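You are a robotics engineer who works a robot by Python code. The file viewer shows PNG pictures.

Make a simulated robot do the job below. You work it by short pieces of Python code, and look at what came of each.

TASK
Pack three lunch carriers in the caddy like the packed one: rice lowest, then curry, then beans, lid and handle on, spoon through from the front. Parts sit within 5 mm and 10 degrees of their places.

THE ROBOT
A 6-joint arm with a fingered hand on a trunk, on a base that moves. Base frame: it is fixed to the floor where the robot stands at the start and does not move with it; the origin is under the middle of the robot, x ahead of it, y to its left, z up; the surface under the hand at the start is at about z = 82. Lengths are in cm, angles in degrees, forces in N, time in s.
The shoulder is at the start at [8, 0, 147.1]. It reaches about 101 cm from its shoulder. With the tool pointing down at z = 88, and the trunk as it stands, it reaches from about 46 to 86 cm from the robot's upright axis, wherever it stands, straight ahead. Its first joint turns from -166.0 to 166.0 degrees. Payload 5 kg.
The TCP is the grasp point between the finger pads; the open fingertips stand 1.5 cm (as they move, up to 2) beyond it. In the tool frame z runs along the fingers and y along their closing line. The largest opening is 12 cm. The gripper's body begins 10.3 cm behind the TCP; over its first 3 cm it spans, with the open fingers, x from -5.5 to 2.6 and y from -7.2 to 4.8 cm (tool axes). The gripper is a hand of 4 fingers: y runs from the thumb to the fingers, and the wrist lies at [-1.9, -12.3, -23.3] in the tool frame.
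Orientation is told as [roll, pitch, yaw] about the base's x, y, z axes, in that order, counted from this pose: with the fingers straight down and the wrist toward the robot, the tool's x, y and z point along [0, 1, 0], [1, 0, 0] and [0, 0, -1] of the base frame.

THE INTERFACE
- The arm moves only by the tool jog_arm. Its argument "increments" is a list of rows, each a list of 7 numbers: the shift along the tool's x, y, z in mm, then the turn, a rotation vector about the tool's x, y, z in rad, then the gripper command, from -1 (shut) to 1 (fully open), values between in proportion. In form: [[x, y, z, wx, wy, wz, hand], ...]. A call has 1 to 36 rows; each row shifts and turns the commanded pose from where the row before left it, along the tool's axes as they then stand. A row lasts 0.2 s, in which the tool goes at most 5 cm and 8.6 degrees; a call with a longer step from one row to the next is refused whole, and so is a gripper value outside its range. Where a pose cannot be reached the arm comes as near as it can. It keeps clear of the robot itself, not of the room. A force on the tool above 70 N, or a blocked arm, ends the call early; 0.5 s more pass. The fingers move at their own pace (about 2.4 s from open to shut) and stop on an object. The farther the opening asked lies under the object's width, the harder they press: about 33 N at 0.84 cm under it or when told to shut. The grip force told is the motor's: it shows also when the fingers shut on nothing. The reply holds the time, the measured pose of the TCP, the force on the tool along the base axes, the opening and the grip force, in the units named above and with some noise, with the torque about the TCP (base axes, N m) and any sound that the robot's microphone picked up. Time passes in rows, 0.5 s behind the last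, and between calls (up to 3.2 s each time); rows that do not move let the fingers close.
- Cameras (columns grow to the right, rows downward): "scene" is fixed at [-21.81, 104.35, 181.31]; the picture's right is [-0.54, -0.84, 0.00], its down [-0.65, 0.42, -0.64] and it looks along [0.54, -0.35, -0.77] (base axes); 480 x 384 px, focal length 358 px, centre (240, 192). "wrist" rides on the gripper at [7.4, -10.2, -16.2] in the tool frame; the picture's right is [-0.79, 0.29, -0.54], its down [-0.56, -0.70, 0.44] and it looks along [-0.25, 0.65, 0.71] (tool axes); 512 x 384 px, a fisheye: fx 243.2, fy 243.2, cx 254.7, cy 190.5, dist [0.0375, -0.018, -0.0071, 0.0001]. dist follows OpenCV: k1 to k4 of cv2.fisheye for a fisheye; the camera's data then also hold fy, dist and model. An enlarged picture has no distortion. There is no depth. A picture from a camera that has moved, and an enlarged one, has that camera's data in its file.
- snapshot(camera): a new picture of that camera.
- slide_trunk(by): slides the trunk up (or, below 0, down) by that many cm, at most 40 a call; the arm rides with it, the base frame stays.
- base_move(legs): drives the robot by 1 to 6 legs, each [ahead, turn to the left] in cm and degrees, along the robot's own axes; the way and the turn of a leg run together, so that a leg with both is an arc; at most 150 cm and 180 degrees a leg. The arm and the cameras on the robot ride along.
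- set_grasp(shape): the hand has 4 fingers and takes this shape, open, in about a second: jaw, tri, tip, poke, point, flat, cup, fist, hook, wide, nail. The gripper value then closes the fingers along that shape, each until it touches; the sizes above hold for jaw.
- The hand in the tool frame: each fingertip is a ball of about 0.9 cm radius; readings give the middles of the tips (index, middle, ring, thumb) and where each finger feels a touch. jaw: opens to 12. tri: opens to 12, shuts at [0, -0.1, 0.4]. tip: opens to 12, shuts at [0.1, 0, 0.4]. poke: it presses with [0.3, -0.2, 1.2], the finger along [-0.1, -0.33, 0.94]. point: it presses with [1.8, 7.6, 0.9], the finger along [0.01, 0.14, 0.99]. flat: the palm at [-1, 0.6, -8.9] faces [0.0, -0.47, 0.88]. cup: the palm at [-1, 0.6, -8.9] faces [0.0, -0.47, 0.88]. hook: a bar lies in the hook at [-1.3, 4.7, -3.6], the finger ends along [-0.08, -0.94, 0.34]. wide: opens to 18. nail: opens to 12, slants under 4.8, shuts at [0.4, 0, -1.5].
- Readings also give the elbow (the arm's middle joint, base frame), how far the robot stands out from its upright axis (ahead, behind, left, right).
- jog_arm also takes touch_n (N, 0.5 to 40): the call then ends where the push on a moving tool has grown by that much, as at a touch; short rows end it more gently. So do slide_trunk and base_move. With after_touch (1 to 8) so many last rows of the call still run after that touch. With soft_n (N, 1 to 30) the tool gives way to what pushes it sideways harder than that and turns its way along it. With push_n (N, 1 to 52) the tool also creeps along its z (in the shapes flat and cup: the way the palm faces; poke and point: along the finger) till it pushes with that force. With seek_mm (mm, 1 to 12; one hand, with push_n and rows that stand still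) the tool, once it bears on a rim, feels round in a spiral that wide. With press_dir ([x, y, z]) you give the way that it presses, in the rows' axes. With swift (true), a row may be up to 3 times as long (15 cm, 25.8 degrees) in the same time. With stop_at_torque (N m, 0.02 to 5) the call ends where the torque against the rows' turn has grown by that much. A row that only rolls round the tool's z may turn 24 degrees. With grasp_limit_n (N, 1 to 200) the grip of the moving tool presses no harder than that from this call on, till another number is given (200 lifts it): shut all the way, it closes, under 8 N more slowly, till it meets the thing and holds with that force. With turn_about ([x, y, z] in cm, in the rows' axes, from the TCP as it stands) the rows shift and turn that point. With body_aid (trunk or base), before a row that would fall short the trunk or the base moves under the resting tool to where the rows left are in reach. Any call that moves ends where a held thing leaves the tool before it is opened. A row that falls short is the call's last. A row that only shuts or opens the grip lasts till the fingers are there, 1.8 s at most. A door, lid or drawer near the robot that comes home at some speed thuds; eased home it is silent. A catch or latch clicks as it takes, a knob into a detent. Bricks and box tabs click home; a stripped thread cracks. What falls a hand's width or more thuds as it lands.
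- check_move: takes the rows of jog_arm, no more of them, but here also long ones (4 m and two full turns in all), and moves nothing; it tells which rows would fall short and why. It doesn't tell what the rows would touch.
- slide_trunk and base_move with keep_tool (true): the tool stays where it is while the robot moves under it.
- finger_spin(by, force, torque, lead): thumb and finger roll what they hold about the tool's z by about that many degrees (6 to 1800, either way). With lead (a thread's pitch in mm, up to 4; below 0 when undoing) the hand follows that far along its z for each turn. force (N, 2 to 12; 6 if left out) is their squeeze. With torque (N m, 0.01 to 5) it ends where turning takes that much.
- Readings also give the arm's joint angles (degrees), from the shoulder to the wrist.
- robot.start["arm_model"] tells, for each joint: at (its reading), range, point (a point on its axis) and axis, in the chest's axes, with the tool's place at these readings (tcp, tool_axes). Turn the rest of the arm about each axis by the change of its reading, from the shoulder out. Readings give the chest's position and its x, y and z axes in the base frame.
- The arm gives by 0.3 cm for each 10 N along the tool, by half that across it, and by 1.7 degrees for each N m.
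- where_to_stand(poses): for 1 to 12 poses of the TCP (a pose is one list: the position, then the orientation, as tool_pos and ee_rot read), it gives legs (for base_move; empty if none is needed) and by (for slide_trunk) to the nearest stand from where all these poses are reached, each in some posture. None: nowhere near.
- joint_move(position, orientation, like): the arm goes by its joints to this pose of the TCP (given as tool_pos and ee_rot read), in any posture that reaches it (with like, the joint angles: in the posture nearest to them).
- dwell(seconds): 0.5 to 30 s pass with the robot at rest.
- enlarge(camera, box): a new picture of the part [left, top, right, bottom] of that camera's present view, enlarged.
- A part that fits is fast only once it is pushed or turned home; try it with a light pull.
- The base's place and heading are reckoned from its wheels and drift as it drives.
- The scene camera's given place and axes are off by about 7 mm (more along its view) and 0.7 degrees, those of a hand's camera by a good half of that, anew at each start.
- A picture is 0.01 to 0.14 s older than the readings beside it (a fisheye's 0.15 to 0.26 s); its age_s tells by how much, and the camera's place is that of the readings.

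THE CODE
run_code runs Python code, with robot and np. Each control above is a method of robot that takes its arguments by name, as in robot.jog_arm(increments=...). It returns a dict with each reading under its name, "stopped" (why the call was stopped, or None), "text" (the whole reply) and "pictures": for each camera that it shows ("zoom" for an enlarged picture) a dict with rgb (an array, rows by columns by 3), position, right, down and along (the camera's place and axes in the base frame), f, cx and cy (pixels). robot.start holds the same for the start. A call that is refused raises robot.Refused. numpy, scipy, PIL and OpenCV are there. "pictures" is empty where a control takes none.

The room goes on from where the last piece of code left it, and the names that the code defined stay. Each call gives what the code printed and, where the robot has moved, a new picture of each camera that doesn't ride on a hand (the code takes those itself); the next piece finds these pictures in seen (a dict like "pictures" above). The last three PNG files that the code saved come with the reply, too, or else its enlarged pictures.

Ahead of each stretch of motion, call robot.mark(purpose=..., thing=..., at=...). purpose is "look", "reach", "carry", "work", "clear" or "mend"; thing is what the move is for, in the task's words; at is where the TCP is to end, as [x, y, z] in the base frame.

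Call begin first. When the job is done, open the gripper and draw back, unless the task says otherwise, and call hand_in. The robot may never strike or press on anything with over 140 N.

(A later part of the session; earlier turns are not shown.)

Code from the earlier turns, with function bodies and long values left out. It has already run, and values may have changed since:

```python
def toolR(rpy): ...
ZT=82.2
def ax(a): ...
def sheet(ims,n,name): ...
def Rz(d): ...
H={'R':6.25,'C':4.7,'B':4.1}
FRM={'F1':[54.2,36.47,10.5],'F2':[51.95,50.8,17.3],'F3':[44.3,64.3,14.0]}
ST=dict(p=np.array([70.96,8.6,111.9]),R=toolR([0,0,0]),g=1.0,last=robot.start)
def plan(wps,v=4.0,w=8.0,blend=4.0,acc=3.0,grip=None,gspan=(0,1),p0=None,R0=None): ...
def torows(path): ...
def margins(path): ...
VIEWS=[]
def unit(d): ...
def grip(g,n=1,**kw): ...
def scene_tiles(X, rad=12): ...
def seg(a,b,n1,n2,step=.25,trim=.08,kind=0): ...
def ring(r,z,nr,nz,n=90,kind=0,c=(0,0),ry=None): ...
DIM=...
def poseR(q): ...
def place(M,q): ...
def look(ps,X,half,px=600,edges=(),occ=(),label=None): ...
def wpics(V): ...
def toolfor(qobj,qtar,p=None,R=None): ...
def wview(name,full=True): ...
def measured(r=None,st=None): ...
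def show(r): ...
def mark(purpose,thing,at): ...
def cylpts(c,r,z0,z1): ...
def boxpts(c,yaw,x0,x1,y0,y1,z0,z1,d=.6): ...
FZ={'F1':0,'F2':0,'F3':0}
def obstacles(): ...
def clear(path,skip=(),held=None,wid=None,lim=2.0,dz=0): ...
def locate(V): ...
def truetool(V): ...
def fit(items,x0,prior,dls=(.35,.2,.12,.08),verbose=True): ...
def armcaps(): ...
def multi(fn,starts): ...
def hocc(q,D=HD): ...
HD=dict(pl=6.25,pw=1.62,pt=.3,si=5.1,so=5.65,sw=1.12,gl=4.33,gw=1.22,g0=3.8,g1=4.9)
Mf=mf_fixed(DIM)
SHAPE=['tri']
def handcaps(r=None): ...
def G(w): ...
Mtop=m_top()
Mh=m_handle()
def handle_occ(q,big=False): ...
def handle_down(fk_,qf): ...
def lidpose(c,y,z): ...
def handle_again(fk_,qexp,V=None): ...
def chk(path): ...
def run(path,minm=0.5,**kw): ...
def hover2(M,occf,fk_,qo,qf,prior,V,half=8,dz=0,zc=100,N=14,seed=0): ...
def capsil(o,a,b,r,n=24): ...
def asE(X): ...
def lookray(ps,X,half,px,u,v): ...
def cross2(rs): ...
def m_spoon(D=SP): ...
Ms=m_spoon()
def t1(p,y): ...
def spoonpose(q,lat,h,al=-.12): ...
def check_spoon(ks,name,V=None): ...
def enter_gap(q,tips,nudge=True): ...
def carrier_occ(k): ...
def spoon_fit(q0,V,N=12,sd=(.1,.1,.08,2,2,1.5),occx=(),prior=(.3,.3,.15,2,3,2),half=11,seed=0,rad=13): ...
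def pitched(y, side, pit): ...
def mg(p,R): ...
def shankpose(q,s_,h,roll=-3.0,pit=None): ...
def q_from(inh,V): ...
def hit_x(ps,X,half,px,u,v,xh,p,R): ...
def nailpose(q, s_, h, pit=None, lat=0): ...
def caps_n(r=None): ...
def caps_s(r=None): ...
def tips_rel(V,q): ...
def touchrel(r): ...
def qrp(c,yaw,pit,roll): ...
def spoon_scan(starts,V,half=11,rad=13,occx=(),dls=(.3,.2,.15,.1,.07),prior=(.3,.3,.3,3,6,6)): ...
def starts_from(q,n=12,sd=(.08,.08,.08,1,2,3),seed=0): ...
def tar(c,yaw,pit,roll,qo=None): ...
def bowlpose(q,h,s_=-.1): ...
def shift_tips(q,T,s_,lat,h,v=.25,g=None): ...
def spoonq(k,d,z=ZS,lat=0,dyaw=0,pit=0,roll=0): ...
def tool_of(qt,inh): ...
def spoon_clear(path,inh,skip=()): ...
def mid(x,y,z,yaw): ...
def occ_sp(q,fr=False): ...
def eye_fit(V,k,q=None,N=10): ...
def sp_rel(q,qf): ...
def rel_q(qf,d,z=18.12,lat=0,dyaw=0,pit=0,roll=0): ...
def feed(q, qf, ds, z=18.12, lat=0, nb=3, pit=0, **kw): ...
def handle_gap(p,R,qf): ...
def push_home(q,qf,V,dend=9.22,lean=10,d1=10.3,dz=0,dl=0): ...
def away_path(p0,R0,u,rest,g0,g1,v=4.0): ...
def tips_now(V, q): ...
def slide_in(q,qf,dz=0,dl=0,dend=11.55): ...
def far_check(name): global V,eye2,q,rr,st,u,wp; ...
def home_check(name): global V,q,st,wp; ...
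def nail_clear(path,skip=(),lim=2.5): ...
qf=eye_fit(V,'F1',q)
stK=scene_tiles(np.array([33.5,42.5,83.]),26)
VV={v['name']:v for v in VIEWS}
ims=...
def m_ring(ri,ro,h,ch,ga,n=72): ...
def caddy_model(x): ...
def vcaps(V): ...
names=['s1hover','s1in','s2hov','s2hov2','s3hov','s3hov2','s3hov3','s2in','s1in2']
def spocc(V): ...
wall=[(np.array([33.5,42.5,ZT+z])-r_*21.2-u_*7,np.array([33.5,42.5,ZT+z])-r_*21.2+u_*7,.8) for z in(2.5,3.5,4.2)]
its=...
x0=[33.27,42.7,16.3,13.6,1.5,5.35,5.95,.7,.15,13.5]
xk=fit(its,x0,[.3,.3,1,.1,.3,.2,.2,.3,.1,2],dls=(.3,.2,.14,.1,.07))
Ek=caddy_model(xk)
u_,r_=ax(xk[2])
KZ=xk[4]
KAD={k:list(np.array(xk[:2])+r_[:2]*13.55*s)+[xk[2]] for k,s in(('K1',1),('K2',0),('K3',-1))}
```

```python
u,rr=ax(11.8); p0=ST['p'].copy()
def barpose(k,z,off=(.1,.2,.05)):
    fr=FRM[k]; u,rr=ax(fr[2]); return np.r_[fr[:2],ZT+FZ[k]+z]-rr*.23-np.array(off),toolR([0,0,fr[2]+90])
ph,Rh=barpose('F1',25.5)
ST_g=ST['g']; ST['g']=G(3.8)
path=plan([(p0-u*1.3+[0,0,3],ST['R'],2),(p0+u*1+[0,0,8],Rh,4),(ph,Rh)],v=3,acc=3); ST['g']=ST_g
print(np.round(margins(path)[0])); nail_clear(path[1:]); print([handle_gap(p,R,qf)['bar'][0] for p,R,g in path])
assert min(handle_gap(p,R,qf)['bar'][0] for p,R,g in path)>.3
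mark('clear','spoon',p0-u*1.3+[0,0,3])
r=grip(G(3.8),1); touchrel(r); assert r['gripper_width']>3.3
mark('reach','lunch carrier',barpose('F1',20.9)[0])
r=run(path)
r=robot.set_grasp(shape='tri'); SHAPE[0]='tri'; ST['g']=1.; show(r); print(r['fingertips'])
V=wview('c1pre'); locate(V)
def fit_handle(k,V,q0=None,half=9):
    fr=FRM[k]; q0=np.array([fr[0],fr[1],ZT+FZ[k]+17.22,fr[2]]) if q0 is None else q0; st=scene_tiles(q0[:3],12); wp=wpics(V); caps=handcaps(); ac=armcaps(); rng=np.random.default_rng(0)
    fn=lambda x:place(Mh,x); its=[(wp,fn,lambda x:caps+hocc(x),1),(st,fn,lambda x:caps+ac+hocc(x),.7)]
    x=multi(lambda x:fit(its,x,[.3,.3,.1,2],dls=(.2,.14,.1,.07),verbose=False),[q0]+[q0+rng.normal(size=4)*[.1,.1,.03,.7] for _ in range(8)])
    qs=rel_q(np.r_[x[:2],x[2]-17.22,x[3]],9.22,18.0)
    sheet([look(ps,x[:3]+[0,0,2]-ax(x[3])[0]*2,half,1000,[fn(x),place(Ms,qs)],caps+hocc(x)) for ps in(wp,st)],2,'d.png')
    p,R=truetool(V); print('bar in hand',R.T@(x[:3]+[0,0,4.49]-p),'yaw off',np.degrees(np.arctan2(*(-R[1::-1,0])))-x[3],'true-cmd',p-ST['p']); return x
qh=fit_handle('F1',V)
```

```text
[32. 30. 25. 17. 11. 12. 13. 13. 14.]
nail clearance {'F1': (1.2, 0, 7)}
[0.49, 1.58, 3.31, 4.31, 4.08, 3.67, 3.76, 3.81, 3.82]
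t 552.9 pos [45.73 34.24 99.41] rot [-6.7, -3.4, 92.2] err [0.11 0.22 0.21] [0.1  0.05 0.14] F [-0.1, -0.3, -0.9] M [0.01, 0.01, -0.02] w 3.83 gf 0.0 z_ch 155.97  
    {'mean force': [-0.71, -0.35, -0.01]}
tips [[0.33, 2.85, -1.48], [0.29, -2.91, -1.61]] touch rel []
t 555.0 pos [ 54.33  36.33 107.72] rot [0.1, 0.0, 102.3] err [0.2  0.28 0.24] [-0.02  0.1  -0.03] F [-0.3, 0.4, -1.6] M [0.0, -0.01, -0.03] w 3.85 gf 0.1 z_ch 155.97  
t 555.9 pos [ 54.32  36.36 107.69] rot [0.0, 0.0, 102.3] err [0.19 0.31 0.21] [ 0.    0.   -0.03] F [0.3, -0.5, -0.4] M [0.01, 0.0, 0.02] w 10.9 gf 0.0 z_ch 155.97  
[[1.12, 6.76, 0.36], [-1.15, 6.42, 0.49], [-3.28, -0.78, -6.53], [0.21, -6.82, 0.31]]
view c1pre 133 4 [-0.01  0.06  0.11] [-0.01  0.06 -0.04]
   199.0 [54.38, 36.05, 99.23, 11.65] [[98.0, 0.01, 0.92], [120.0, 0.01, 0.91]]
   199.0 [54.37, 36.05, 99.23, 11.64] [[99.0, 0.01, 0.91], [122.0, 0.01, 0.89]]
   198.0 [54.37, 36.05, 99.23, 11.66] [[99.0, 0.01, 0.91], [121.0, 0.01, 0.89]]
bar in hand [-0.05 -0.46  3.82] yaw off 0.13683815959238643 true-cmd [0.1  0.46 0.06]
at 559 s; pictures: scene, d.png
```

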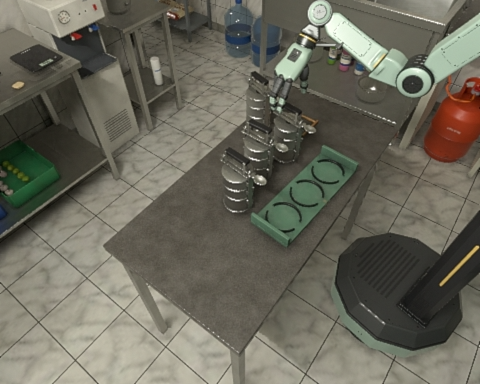

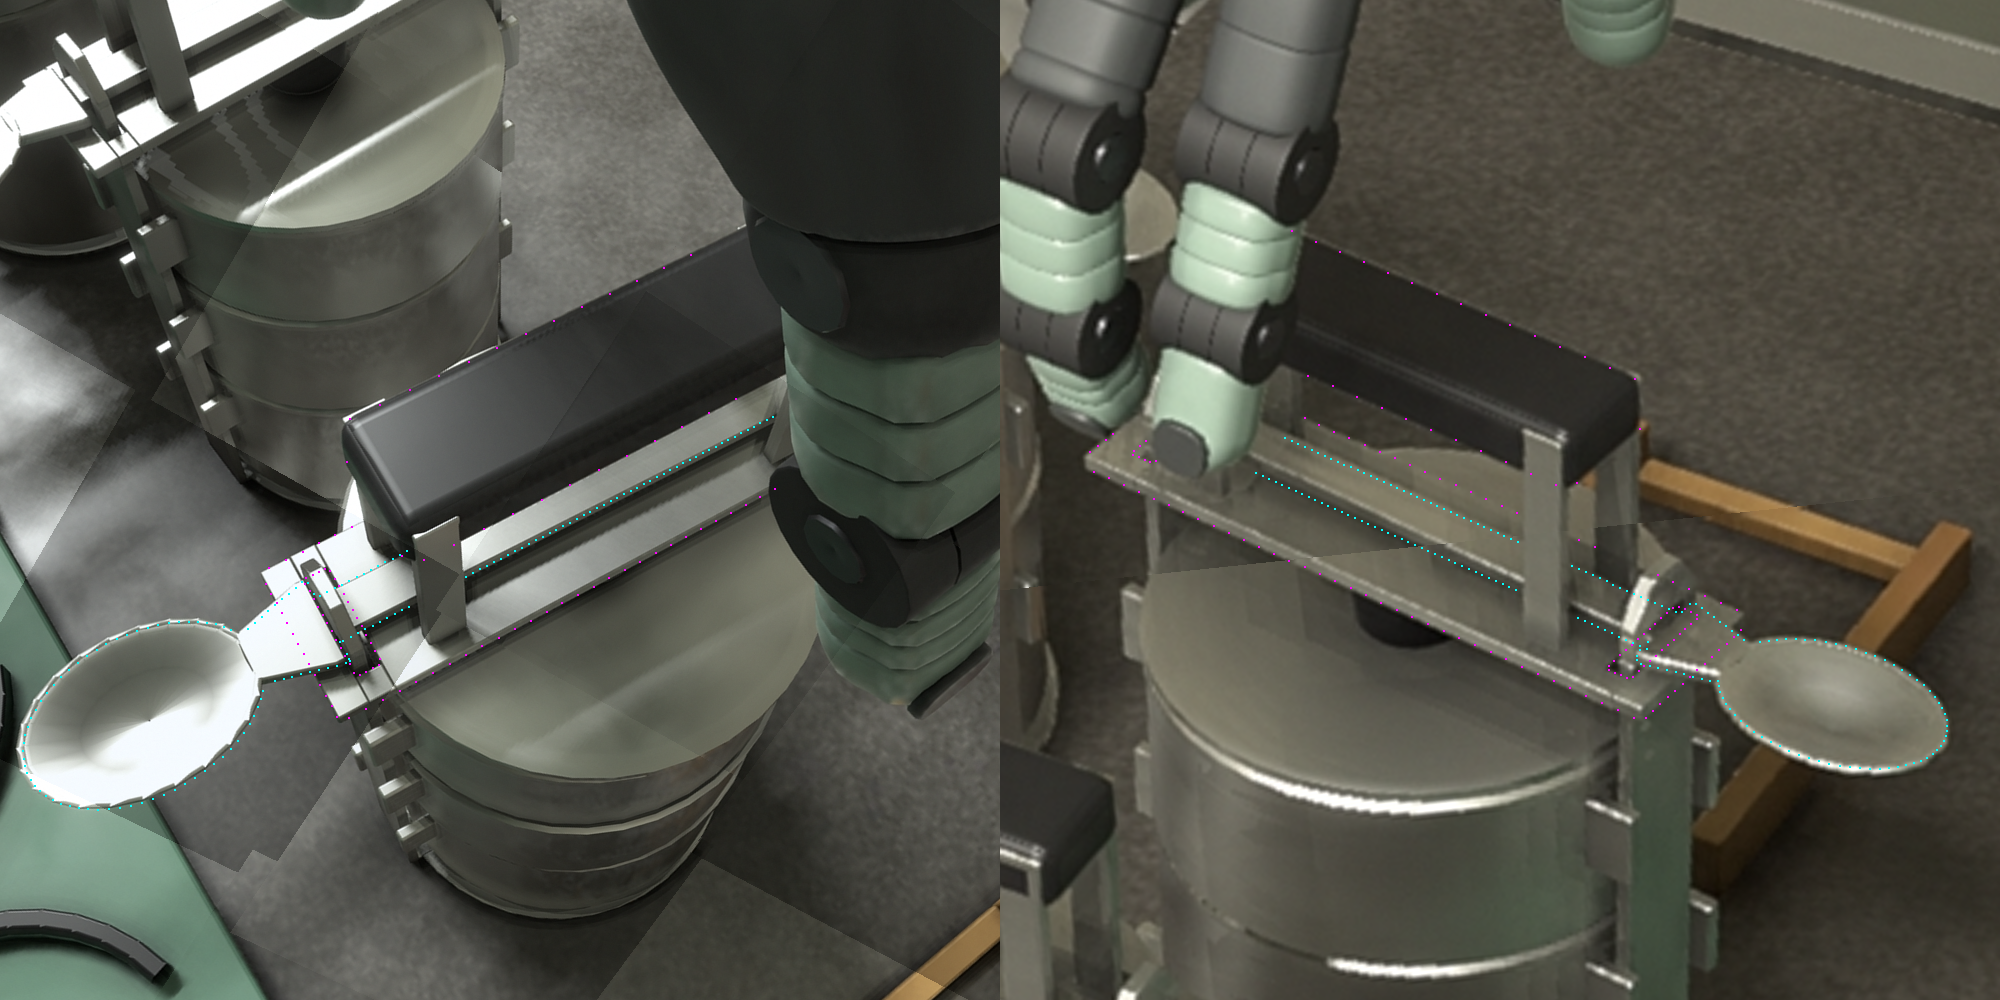

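```python
def take_bar(qh,V,tar=(0,-.23,-.7),v=.75):
    p,R=truetool(V); Rt=toolR([0,0,qh[3]+90]); pt=qh[:3]+[0,0,4.49]-Rt@np.array(tar); pc=ST['p']+(pt-p); Rc=Rt@R.T@ST['R']
    p0=ST['p'].copy(); path=plan([(p0+(pc-p0)*[1,1,.4],Rc,1),(pc,Rc)],v=v,acc=2,grip=G(4.3),gspan=(0,.75))
    r=run(path+[path[-1]],touch_n=4)
    if r['stopped'] or 'touch' in r: raise RuntimeError('touched')
    print(r['fingertips']); return r
r=take_bar(qh,V)
pm,Rm=measured(r,2); p,R=truetool(V); p=p+pm-measured(V['read'],2)[0]; print('bar in hand',R.T@(qh[:3]+[0,0,4.49]-p))
assert abs((R.T@(qh[:3]+[0,0,4.49]-p))[1]+.2)<.3
r=grip(-1,3,grasp_limit_n=40); print(r['fingertips'])
V=wview('c1grip'); locate(V); qh2=fit_handle('F1',V,qh)
```

```text
t 564.0 pos [ 54.44  36.08 103.2 ] rot [0.0, 0.0, 102.3] err [0.21 0.26 0.25] [-0.08 -0.05  0.11] F [-0.1, -0.1, -0.7] M [-0.01, -0.01, -0.02] w 4.27 gf 0.1 z_ch 155.97  
[[1.11, 3.12, 0.45], [-1.11, 3.02, 0.37], [-3.28, -0.78, -6.53], [-0.03, -3.09, 0.45]]
bar in hand [ 0.01 -0.17 -0.67]
t 565.9 pos [ 54.43  36.   102.79] rot [0.1, 0.3, 102.3] err [ 0.2   0.18 -0.16] [-0.4  -0.01  0.11] F [0.1, -0.6, -5.5] M [-0.13, -0.02, -0.01] w 1.32 gf 32.5 z_ch 155.99  
    {'mean force': [0.26, -0.28, -0.99], 'touch': [[1.26, 1.82, -1.57], [-1.16, 2.33, -1.6], None, [0.14, -0.39, -1.38]]}
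[[1.06, 0.98, 0.19], [-1.25, 0.79, -0.03], [-3.23, -0.8, -7.22], [0.04, -0.42, -0.06]]
view c1grip 98 3 [-0.03  0.12  0.17] [ 0.09  0.15 -0.05]
   73.0 [54.35, 36.08, 99.3, 13.01] [[38.0, 0.02, 0.79], [65.0, 0.03, 0.66]]
   66.0 [54.34, 36.11, 99.31, 13.23] [[38.0, 0.02, 0.76], [67.0, 0.03, 0.55]]
   66.0 [54.34, 36.02, 99.28, 13.66] [[39.0, 0.03, 0.56], [67.0, 0.02, 0.66]]
bar in hand [ 0.06 -0.15 -1.11] yaw off -1.2111531835858091 true-cmd [ 0.15  0.41 -0.27]
at 566 s; pictures: scene, d.png
```

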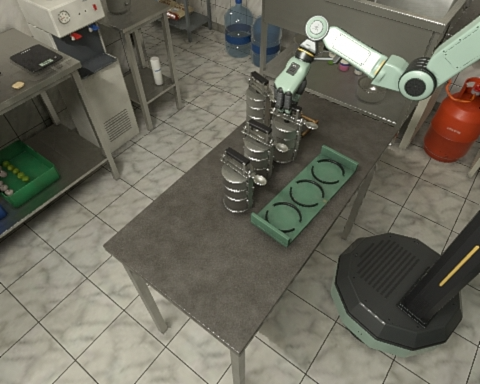

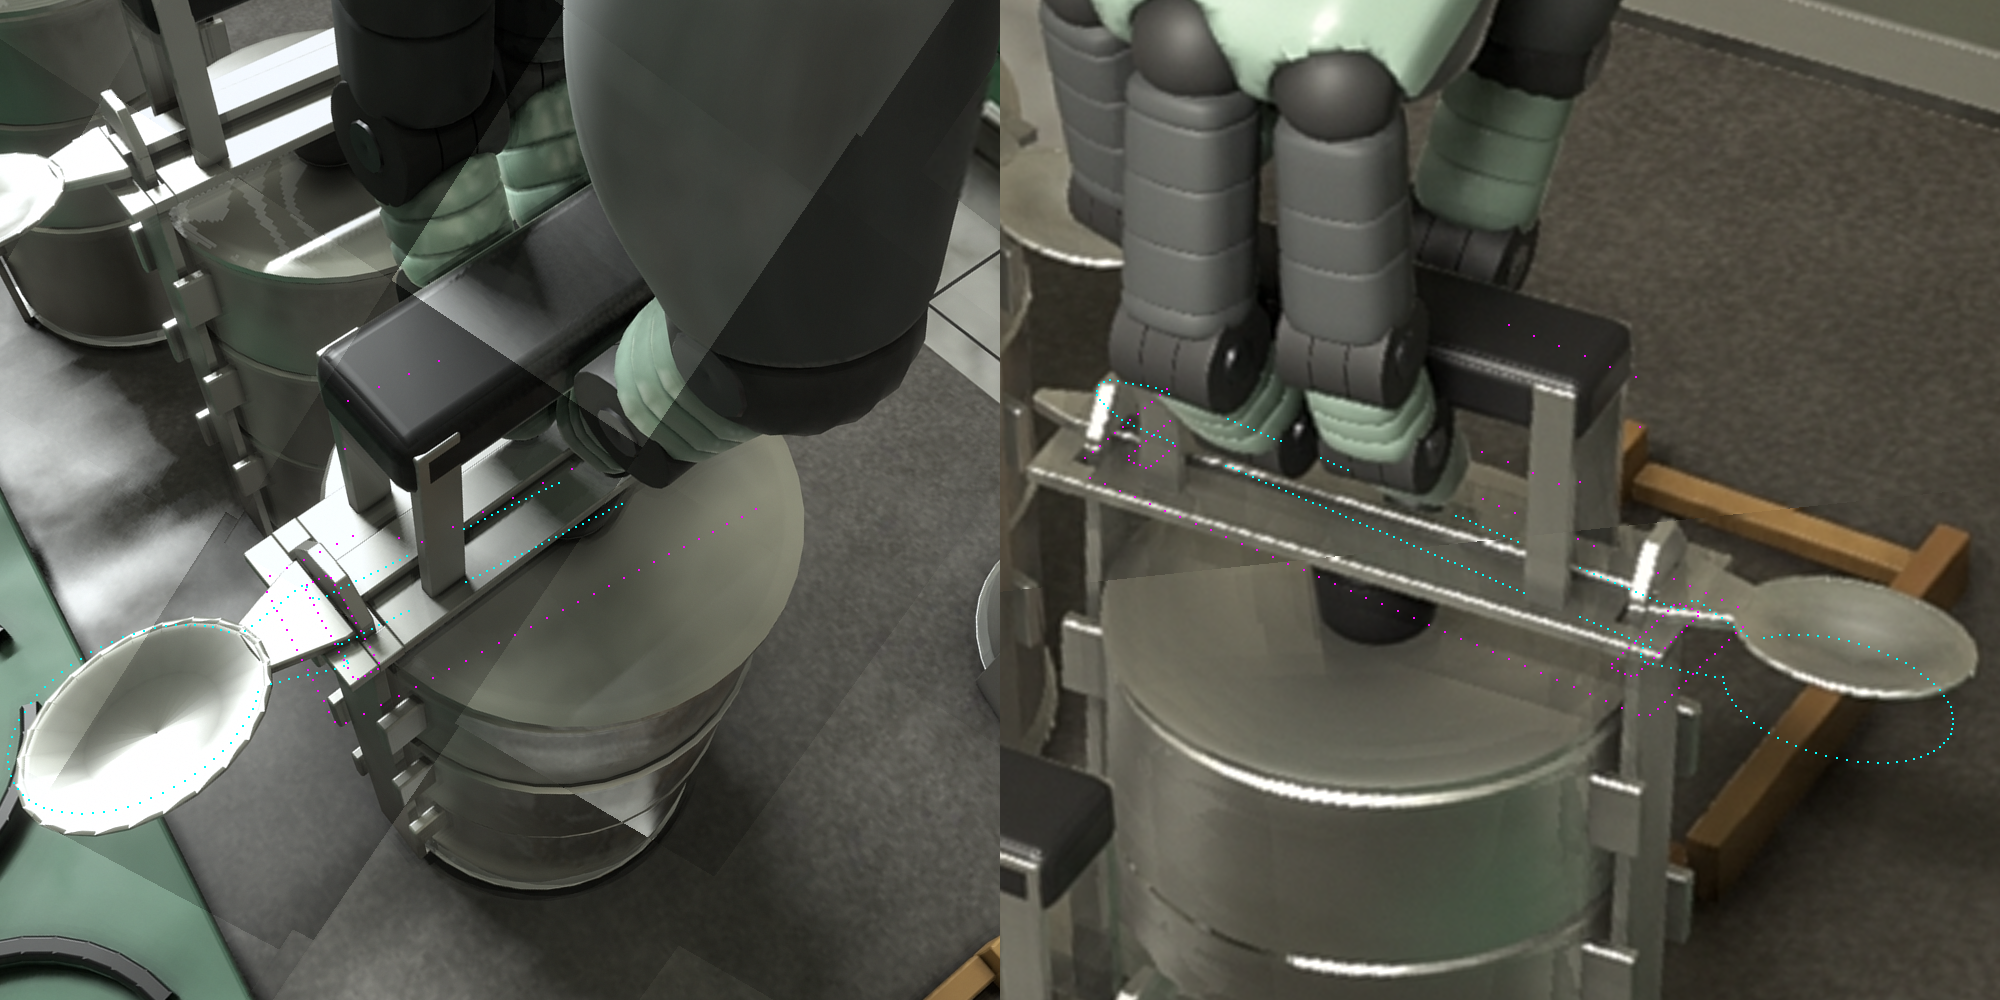

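```python
def carrier_fit(k,V,q0,sd=(.3,.3,.2,4,1.5,1.5),N=24,prior=(.5,.5,.5,5,3,3),extra=(),name='d.png',seed=0):
    st=scene_tiles(np.r_[q0[:2],q0[2]+11],17); wp=wpics(V); caps=handcaps(); ac=armcaps(); rng=np.random.default_rng(seed)
    others=[(np.array([a[0],a[1],ZT+FZ[j],0]),5.1,0,15.7) for j,a in FRM.items() if j!=k]+sum([carrier_occ(j) for j in FRM if j!=k],[])+list(extra)
    def own(q):
        R=poseR(q); qh=np.r_[q[:3]+R@[0,0,17.6],q[3:]]; return [(q,5.02,.5,15.6)]+handle_occ(qh,True)+[(q[:3]+R@[-8.5,0,17.9],q[:3]+R@[-10,0,17.9],1.4)]
    fn=lambda q:place(MC,q); its=[(wp,fn,lambda q:caps+others+own(q),1),(st,fn,lambda q:caps+ac+others+own(q),.8)]
    q=multi(lambda q:fit(its,q,prior,dls=(.3,.2,.14,.1,.07),verbose=False),[q0]+[q0+rng.normal(size=6)*sd for _ in range(N)])
    c=q[:3]+poseR(q)@[-1,0,10]
    sheet([look(wp,c,13,1000,[fn(q)],caps+others+own(q)),look(st,c,13,1000,[fn(q)],caps+ac+others+own(q))],2,name)
    p,R=truetool(V); print('base',q[:3]-[0,0,ZT],'yaw %.2f tilt'%q[3],q[4:],'| bar point in hand',R.T@(q[:3]+poseR(q)@[0,0,22.2]-p)); return q
print(H)
st=scene_tiles([54.3,36,93],17); wp=wpics(V); q0=np.array([54.3,36.05,ZT,11.7])
sheet([look(ps,[54,36,92],13,1000,[place(Mf,q0)]) for ps in(wp,st)],2,'d.png')
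```

```text
{'R': np.float64(6.315506518911906), 'C': 4.92, 'B': 4.32}
at 566 s; pictures: d.png
```

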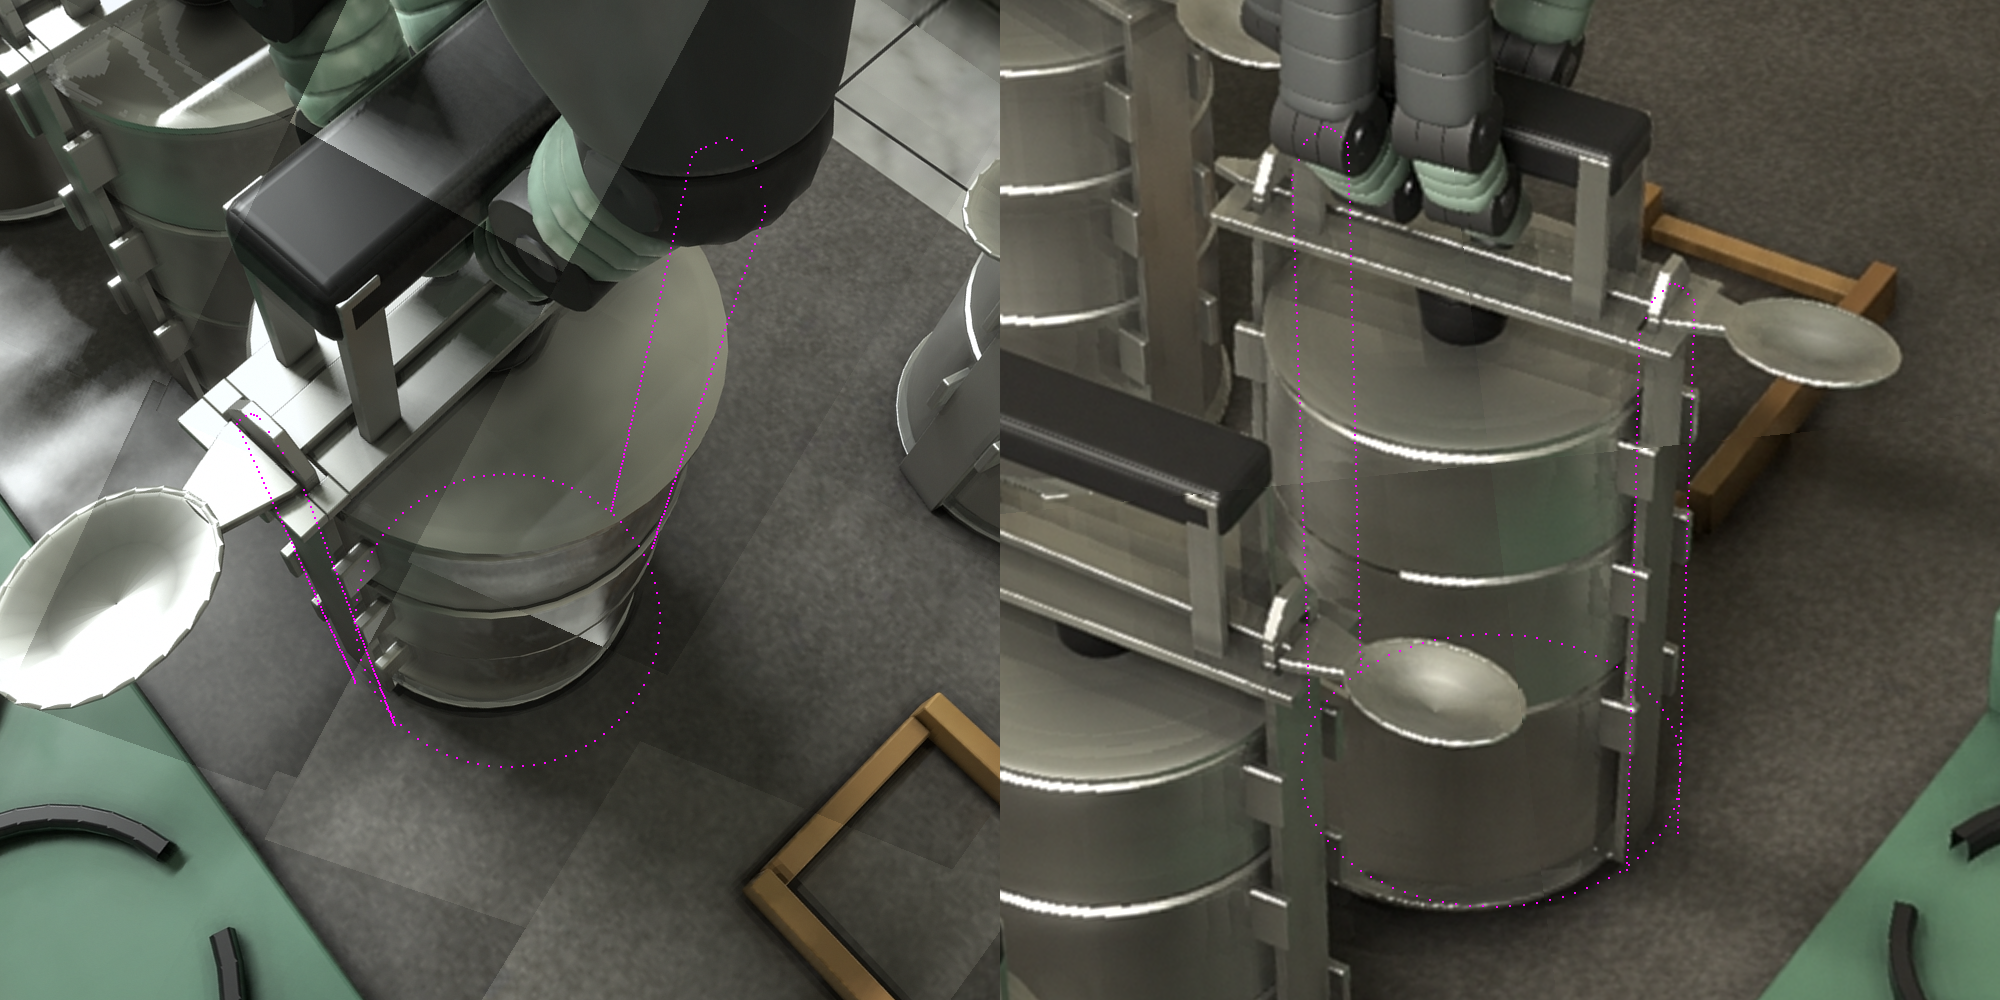

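```python
def cyl_sil(r,z0,z1,n=60,step=.5):
    out=[]
    for i in range(n):
        a=2*np.pi*i/n; d=np.pi/n; 
        if min(abs(np.sin(a)),1)<.3: continue
        out.append(seg([r*np.cos(a),r*np.sin(a),z0],[r*np.cos(a),r*np.sin(a),z1],[np.cos(a-d),np.sin(a-d),0],[np.cos(a+d),np.sin(a+d),0],step=step,kind=1))
    return np.vstack(out)
MC=np.vstack([Mf,Mtop[::2],ring(5.08,15.65,1,1,120,kind=1),ring(5.16,0,1,-1,150,kind=1),cyl_sil(5.05,1,15)])
qc=carrier_fit('F1',V,np.array([54.5,37.2,ZT+.4,19,0,0]),sd=(.3,.5,.3,3,2,1.5),N=30)
```

```text
   286.0 [54.36, 38.15, 82.51, 16.89, -1.15, -1.26] [[227.0, 0.03, 0.67], [199.0, 0.03, 0.67]]
   277.0 [54.32, 36.96, 82.35, 21.95, -0.29, -0.47] [[204.0, 0.02, 0.74], [224.0, 0.03, 0.56]]
   276.0 [54.48, 37.18, 82.13, 18.38, 0.29, -2.06] [[153.0, 0.03, 0.63], [251.0, 0.02, 0.71]]
base [54.36 38.15  0.49] yaw 16.89 tilt [-1.15 -1.26] | bar point in hand [ 0.01  2.41 -2.04]
at 566 s; pictures: d.png
```

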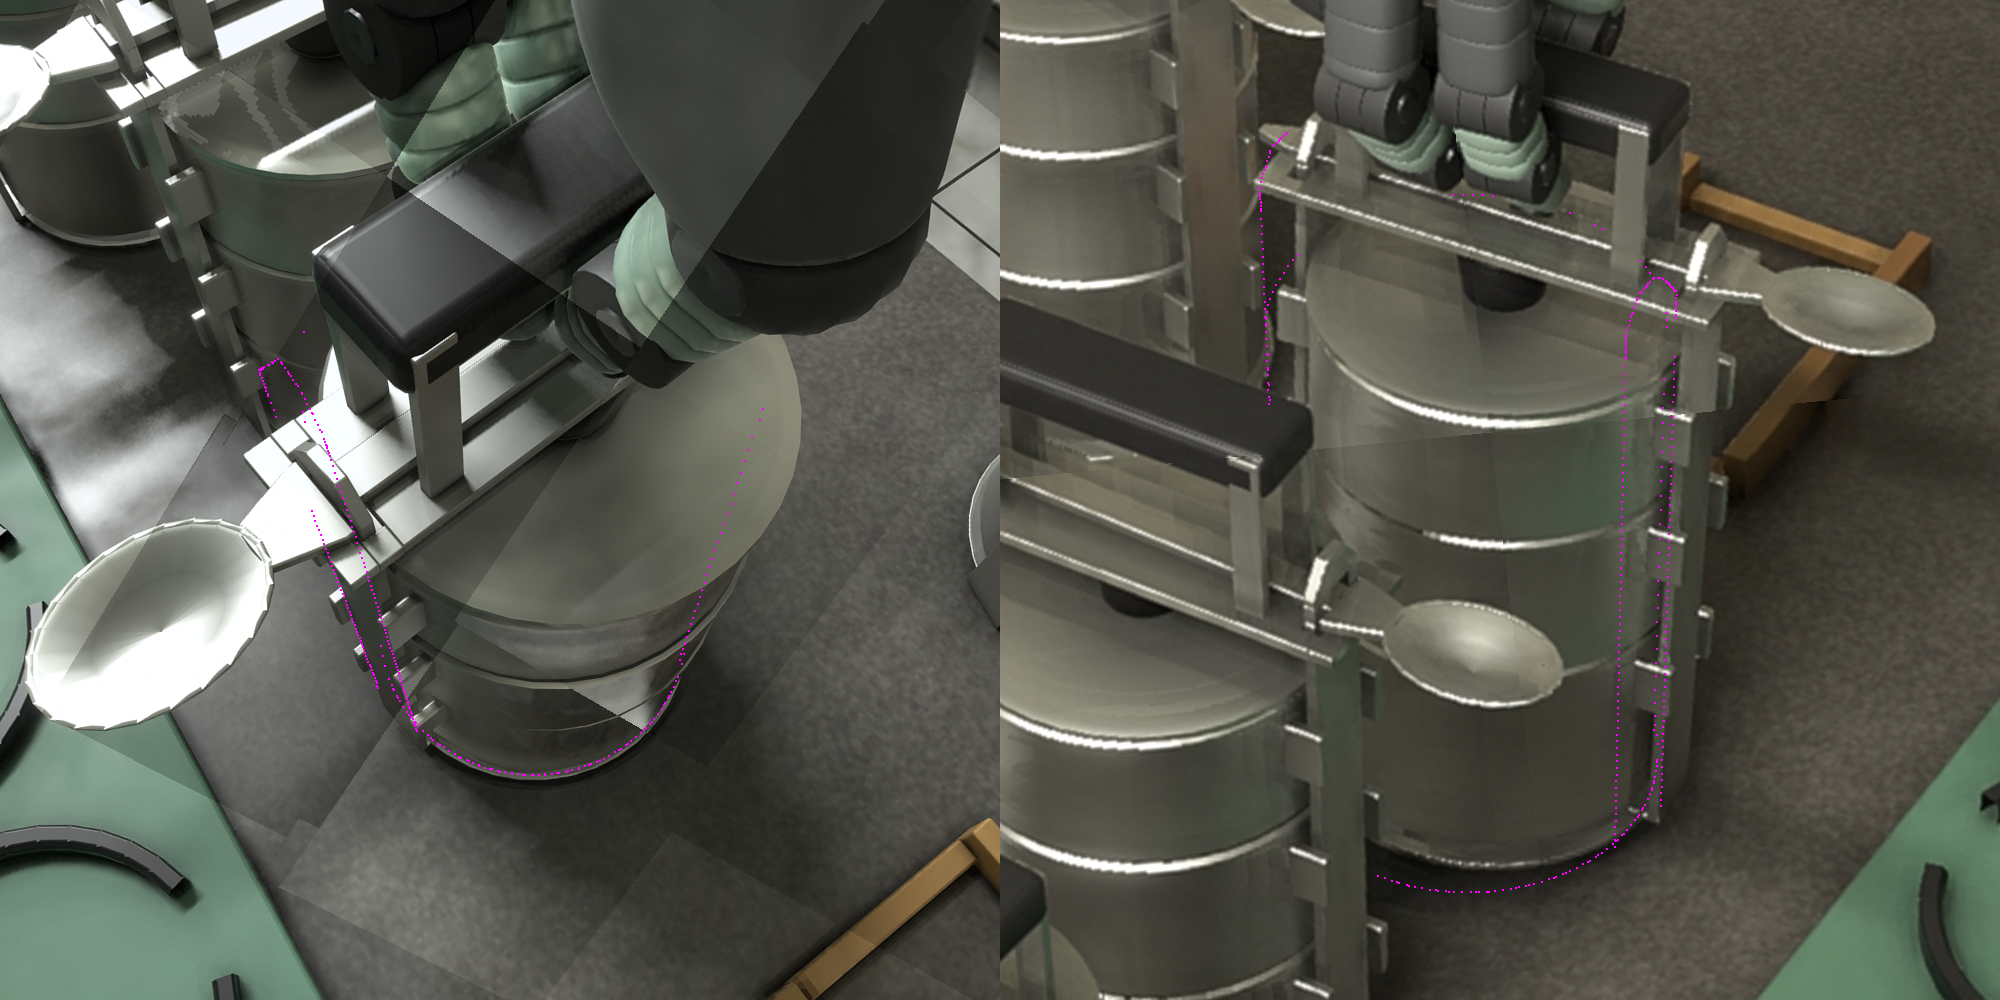

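```python
c=qc[:3]+poseR(qc)@[-1,0,10]; L=lambda ps,u,v:lookray(ps,c,13,1000,u,v)
for n,a,b in (('upright top',(313,452),(713,236)),('bowl bottom',(160,630),(850,318)),('bar front-left-top',(314,254),(648,131)),('plate front-left',(245,456),(710,321))):
    X,e=cross2([L(wp,*a),L(st,*b)]); print(n,X-[0,0,ZT],e)
qc=carrier_fit('F1',V,np.array([54.4,37.3,ZT+.8,20,2.2,0]),sd=(.2,.3,.2,2,1,1),N=30)
```

```text
upright top [48.92 34.95 20.18] 0.09272745511278167
bowl bottom [45.7  33.28 18.63] 0.07204511673409714
bar front-left-top [49.8  36.27 23.52] 0.014894608127837421
plate front-left [47.74 36.08 18.81] 0.06390372779393662
   415.0 [54.03, 37.71, 83.11, 22.56, 1.94, -0.47] [[222.0, 0.02, 0.68], [319.0, 0.01, 0.82]]
   409.0 [54.23, 37.59, 83.12, 23.29, 2.31, -0.38] [[251.0, 0.02, 0.69], [303.0, 0.02, 0.78]]
   368.0 [54.0, 37.71, 83.09, 22.19, 2.35, 0.01] [[234.0, 0.02, 0.68], [305.0, 0.02, 0.69]]
base [54.03 37.71  1.09] yaw 22.56 tilt [ 1.94 -0.47] | bar point in hand [ 0.37  0.8  -2.62]
at 566 s; pictures: d.png
```

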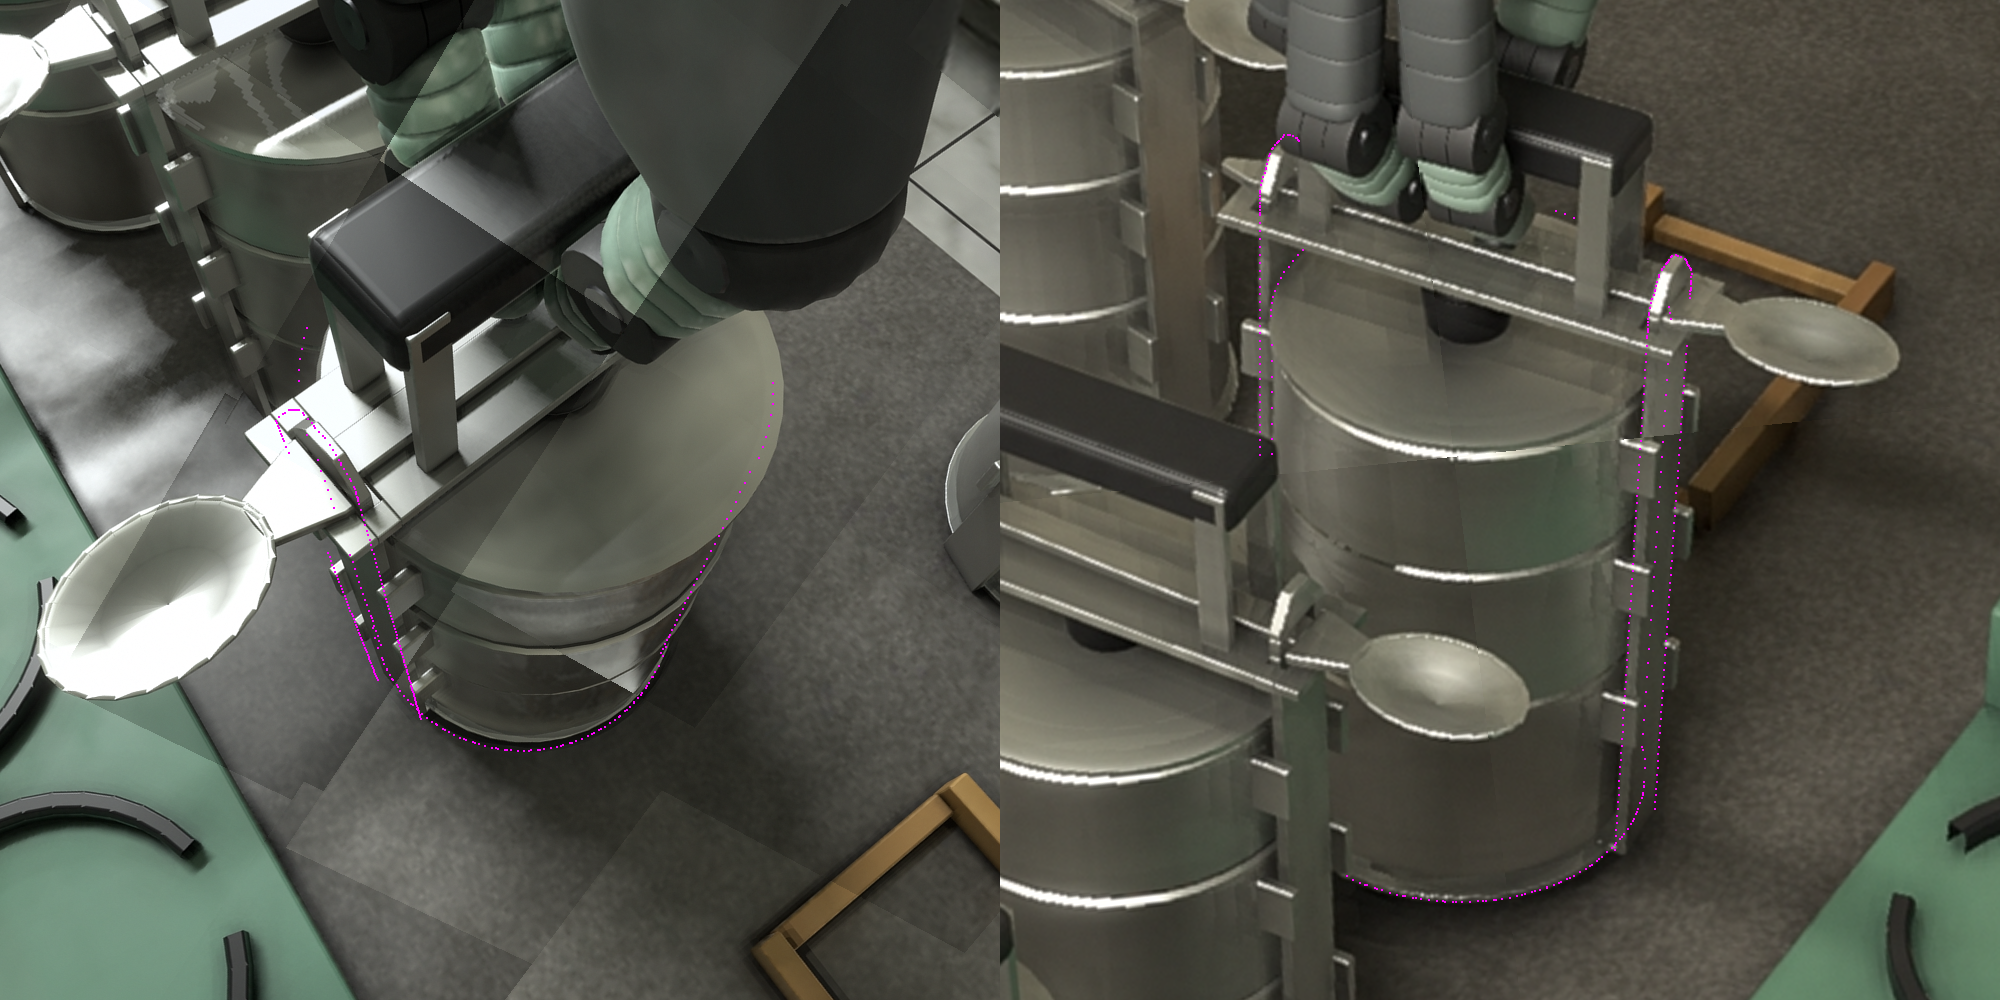

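```python
r=robot.dwell(seconds=1.0); show(r); print(r['fingertips'])
V=wview('c1grip2'); locate(V)
qc=carrier_fit('F1',V,np.array([54.2,37.55,ZT+1.05,23.3,2.2,-.3]),sd=(.15,.2,.1,1.2,.7,.7),N=24)
```

```text
t 567.1 pos [ 54.44  36.06 102.77] rot [0.0, 0.3, 102.3] err [ 0.21  0.24 -0.18] [-0.38 -0.11  0.11] F [0.8, 0.6, -5.1] M [-0.1, -0.04, -0.02] w 1.01 gf 33.2 z_ch 156.0  
    {'mean force': [-0.14, 0.18, -5.22], 'touch': [[1.23, 1.76, -1.59], [-1.11, 2.14, -1.62], None, [0.07, -0.56, -1.36]]}
[[1.04, 0.93, 0.23], [-1.11, 0.69, 0.12], [-3.35, -0.5, -7.79], [0.04, -0.51, 0.0]]
view c1grip2 91 3 [-0.04  0.07  0.17] [0.04 0.09 0.02]
   467.0 [54.22, 37.89, 82.93, 22.18, 2.89, -0.28] [[282.0, 0.02, 0.84], [307.0, 0.02, 0.75]]
   462.0 [54.22, 37.89, 82.93, 22.2, 2.9, -0.28] [[281.0, 0.02, 0.85], [307.0, 0.02, 0.73]]
   459.0 [54.22, 37.89, 82.94, 22.18, 2.89, -0.28] [[281.0, 0.02, 0.83], [299.0, 0.02, 0.75]]
base [54.22 37.89  0.91] yaw 22.18 tilt [ 2.89 -0.28] | bar point in hand [ 0.19  0.57 -2.4 ]
at 567 s; pictures: scene, d.png
```

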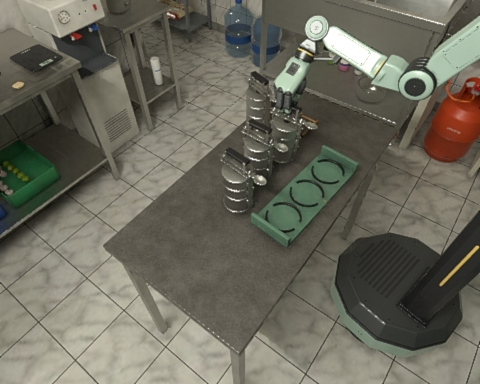

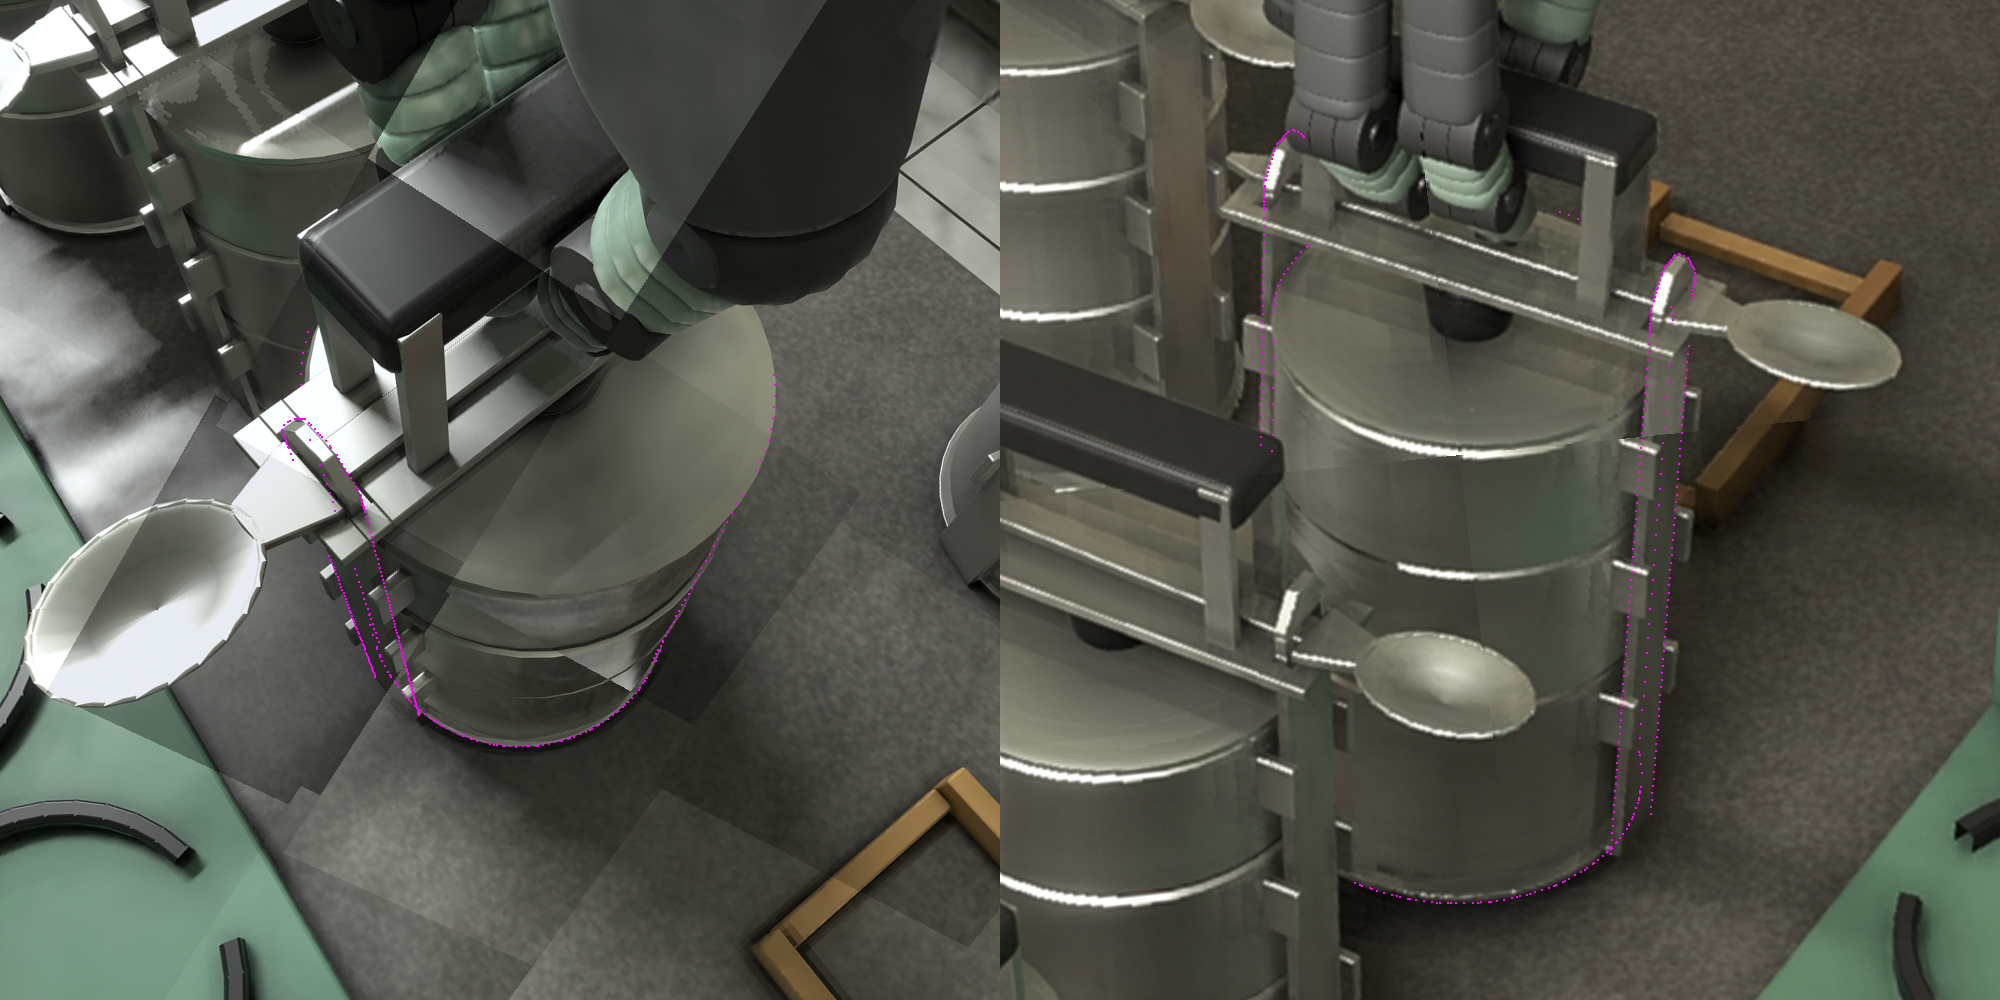

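```python
def kq(k,h): return np.r_[KAD[k][:2],ZT+KZ+h,KAD[k][2],0,0]
def carrier_clear(path,inhC,k,off):
    O={j:v for j,v in obstacles().items() if j not in(k,'caddy')}; u_,r_=ax(xk[2])
    O['walls']=np.vstack([boxpts(KAD['K2'],xk[2],-7.5,7.5,s*20.7-.6,s*20.7+.6,ZT,ZT+5.6) for s in(1,-1)])
    O['rings']=np.vstack([cylpts(v,5.98,ZT+KZ+.7,ZT+KZ+.8) for v in KAD.values()]); O['floor']=boxpts(KAD['K2'],xk[2],-7.5,7.5,-21,21,ZT+KZ-.1,ZT+KZ); best={}
    for i,(p,R,g) in enumerate(path):
        c=p+off+R@inhC[0]; Rc=R@inhC[1]
        for j,X in O.items():
            L=(X-c)@Rc; dr=np.hypot(L[:,0],L[:,1])-5.2; dv=np.maximum(-L[:,2],L[:,2]-16)
            d=np.where((dr>0)&(dv>0),np.hypot(dr,dv),np.maximum(dr,dv)).min()
            for lo,hi in(([-11.4,-1.6,17],[7.1,1.6,18.4]),([-5.9,-1.45,0],[5.9,1.45,22.7])): d=min(d,np.linalg.norm(np.maximum(np.maximum(np.array(lo)-L,L-np.array(hi)),0),axis=1).min())
            if d<best.get(j,(4,))[0]: best[j]=(round(float(d),1),i)
    print('carrier clearance',best); return best
def carry_path(qc,V,k,K,h=1.55,v=2.0,mids=()):
    p,R=truetool(V); inhC=(R.T@(qc[:3]-p),R.T@poseR(qc)); T=lambda qt:toolfor(qc,qt)
    zt=ZT+KZ+2.0; up=np.r_[qc[:2],zt+.2,qc[3]*.7+KAD[K][2]*.3,qc[4]*.3,qc[5]*.3]
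    wps=[T(up)+(2,)]+[T(np.r_[m_,zt,KAD[K][2],0,0])+(4,) for m_ in mids]+[T(np.r_[kq(K,0)[:2]+(qc[:2]-kq(K,0)[:2])*.12,zt,KAD[K][2],0,0])+(1.5,),T(kq(K,h))]
    path=plan(wps,v=v,w=3,acc=5); print(np.round(margins(path)[0])); b=carrier_clear(path,inhC,k,p-ST['p']); clear(path,skip=(k,),lim=3); return path,inhC,b
path,inhC,b=carry_path(qc,V,'F1','K1')
assert min(a[0] for a in b.values())>.5
mark('carry','lunch carrier',toolfor(qc,kq('K1',0))[0])
r=run(path+[path[-1]]*3); print(r['fingertips'])
V=wview('c1hover'); locate(V)
qc=carrier_fit('F1',V,q_from(inhC,V),sd=(.15,.15,.1,1,.5,.5),N=16); print('off ring (along,left,up)',(qc[:3]-kq('K1',0)[:3])@Rz(xk[2]),qc[3]-xk[2])
```

```text
[19. 18. 17. 15. 14. 13. 13. 12. 11. 11. 10. 10. 10. 10. 10. 11.]
carrier clearance {'F2': (2.3, 2), 'PK': (3.4, 0), 'floor': (1.5, 15), 'rings': (0.7, 15), 'walls': (1.5, 15)}
rows 16 clearance under 3.0: {}
t 571.7 pos [ 37.12  28.98 105.39] rot [0.7, 2.7, 96.8] err [0.12 0.24 0.35] [ 0.01 -0.19  0.2 ] F [-0.3, 0.5, -10.4] M [-0.16, -0.11, 0.01] w 0.75 gf 32.6 z_ch 155.94  
    {'mean force': [0.03, -0.16, -11.19], 'touch': [[1.02, 1.56, -1.79], [-1.49, 2.15, -1.93], [-3.8, 2.18, -3.35], [-0.17, -0.57, -1.08]]}
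[[0.93, 0.79, 0.19], [-1.28, 0.37, -0.01], [-3.3, -0.64, -7.77], [-0.14, -0.66, 0.15]]
view c1hover 237 12 [-0.05  0.12  0.04] [0.13 0.02 0.01]
   405.0 [37.04, 29.91, 85.28, 18.27, -0.29, -0.53] [[208.0, 0.03, 0.59], [382.0, 0.02, 0.74]]
   399.0 [37.02, 29.91, 85.34, 17.93, -0.45, -0.59] [[194.0, 0.03, 0.62], [349.0, 0.02, 0.8]]
   391.0 [37.05, 29.91, 85.25, 18.43, -0.2, -0.49] [[207.0, 0.03, 0.62], [389.0, 0.03, 0.68]]
base [37.04 29.91  3.26] yaw 18.27 tilt [-0.29 -0.53] | bar point in hand [ 0.21  0.74 -2.3 ]
off ring (along,left,up) [0.06 0.09 1.89] 1.688866336200185
at 574 s; pictures: scene, d.png
```

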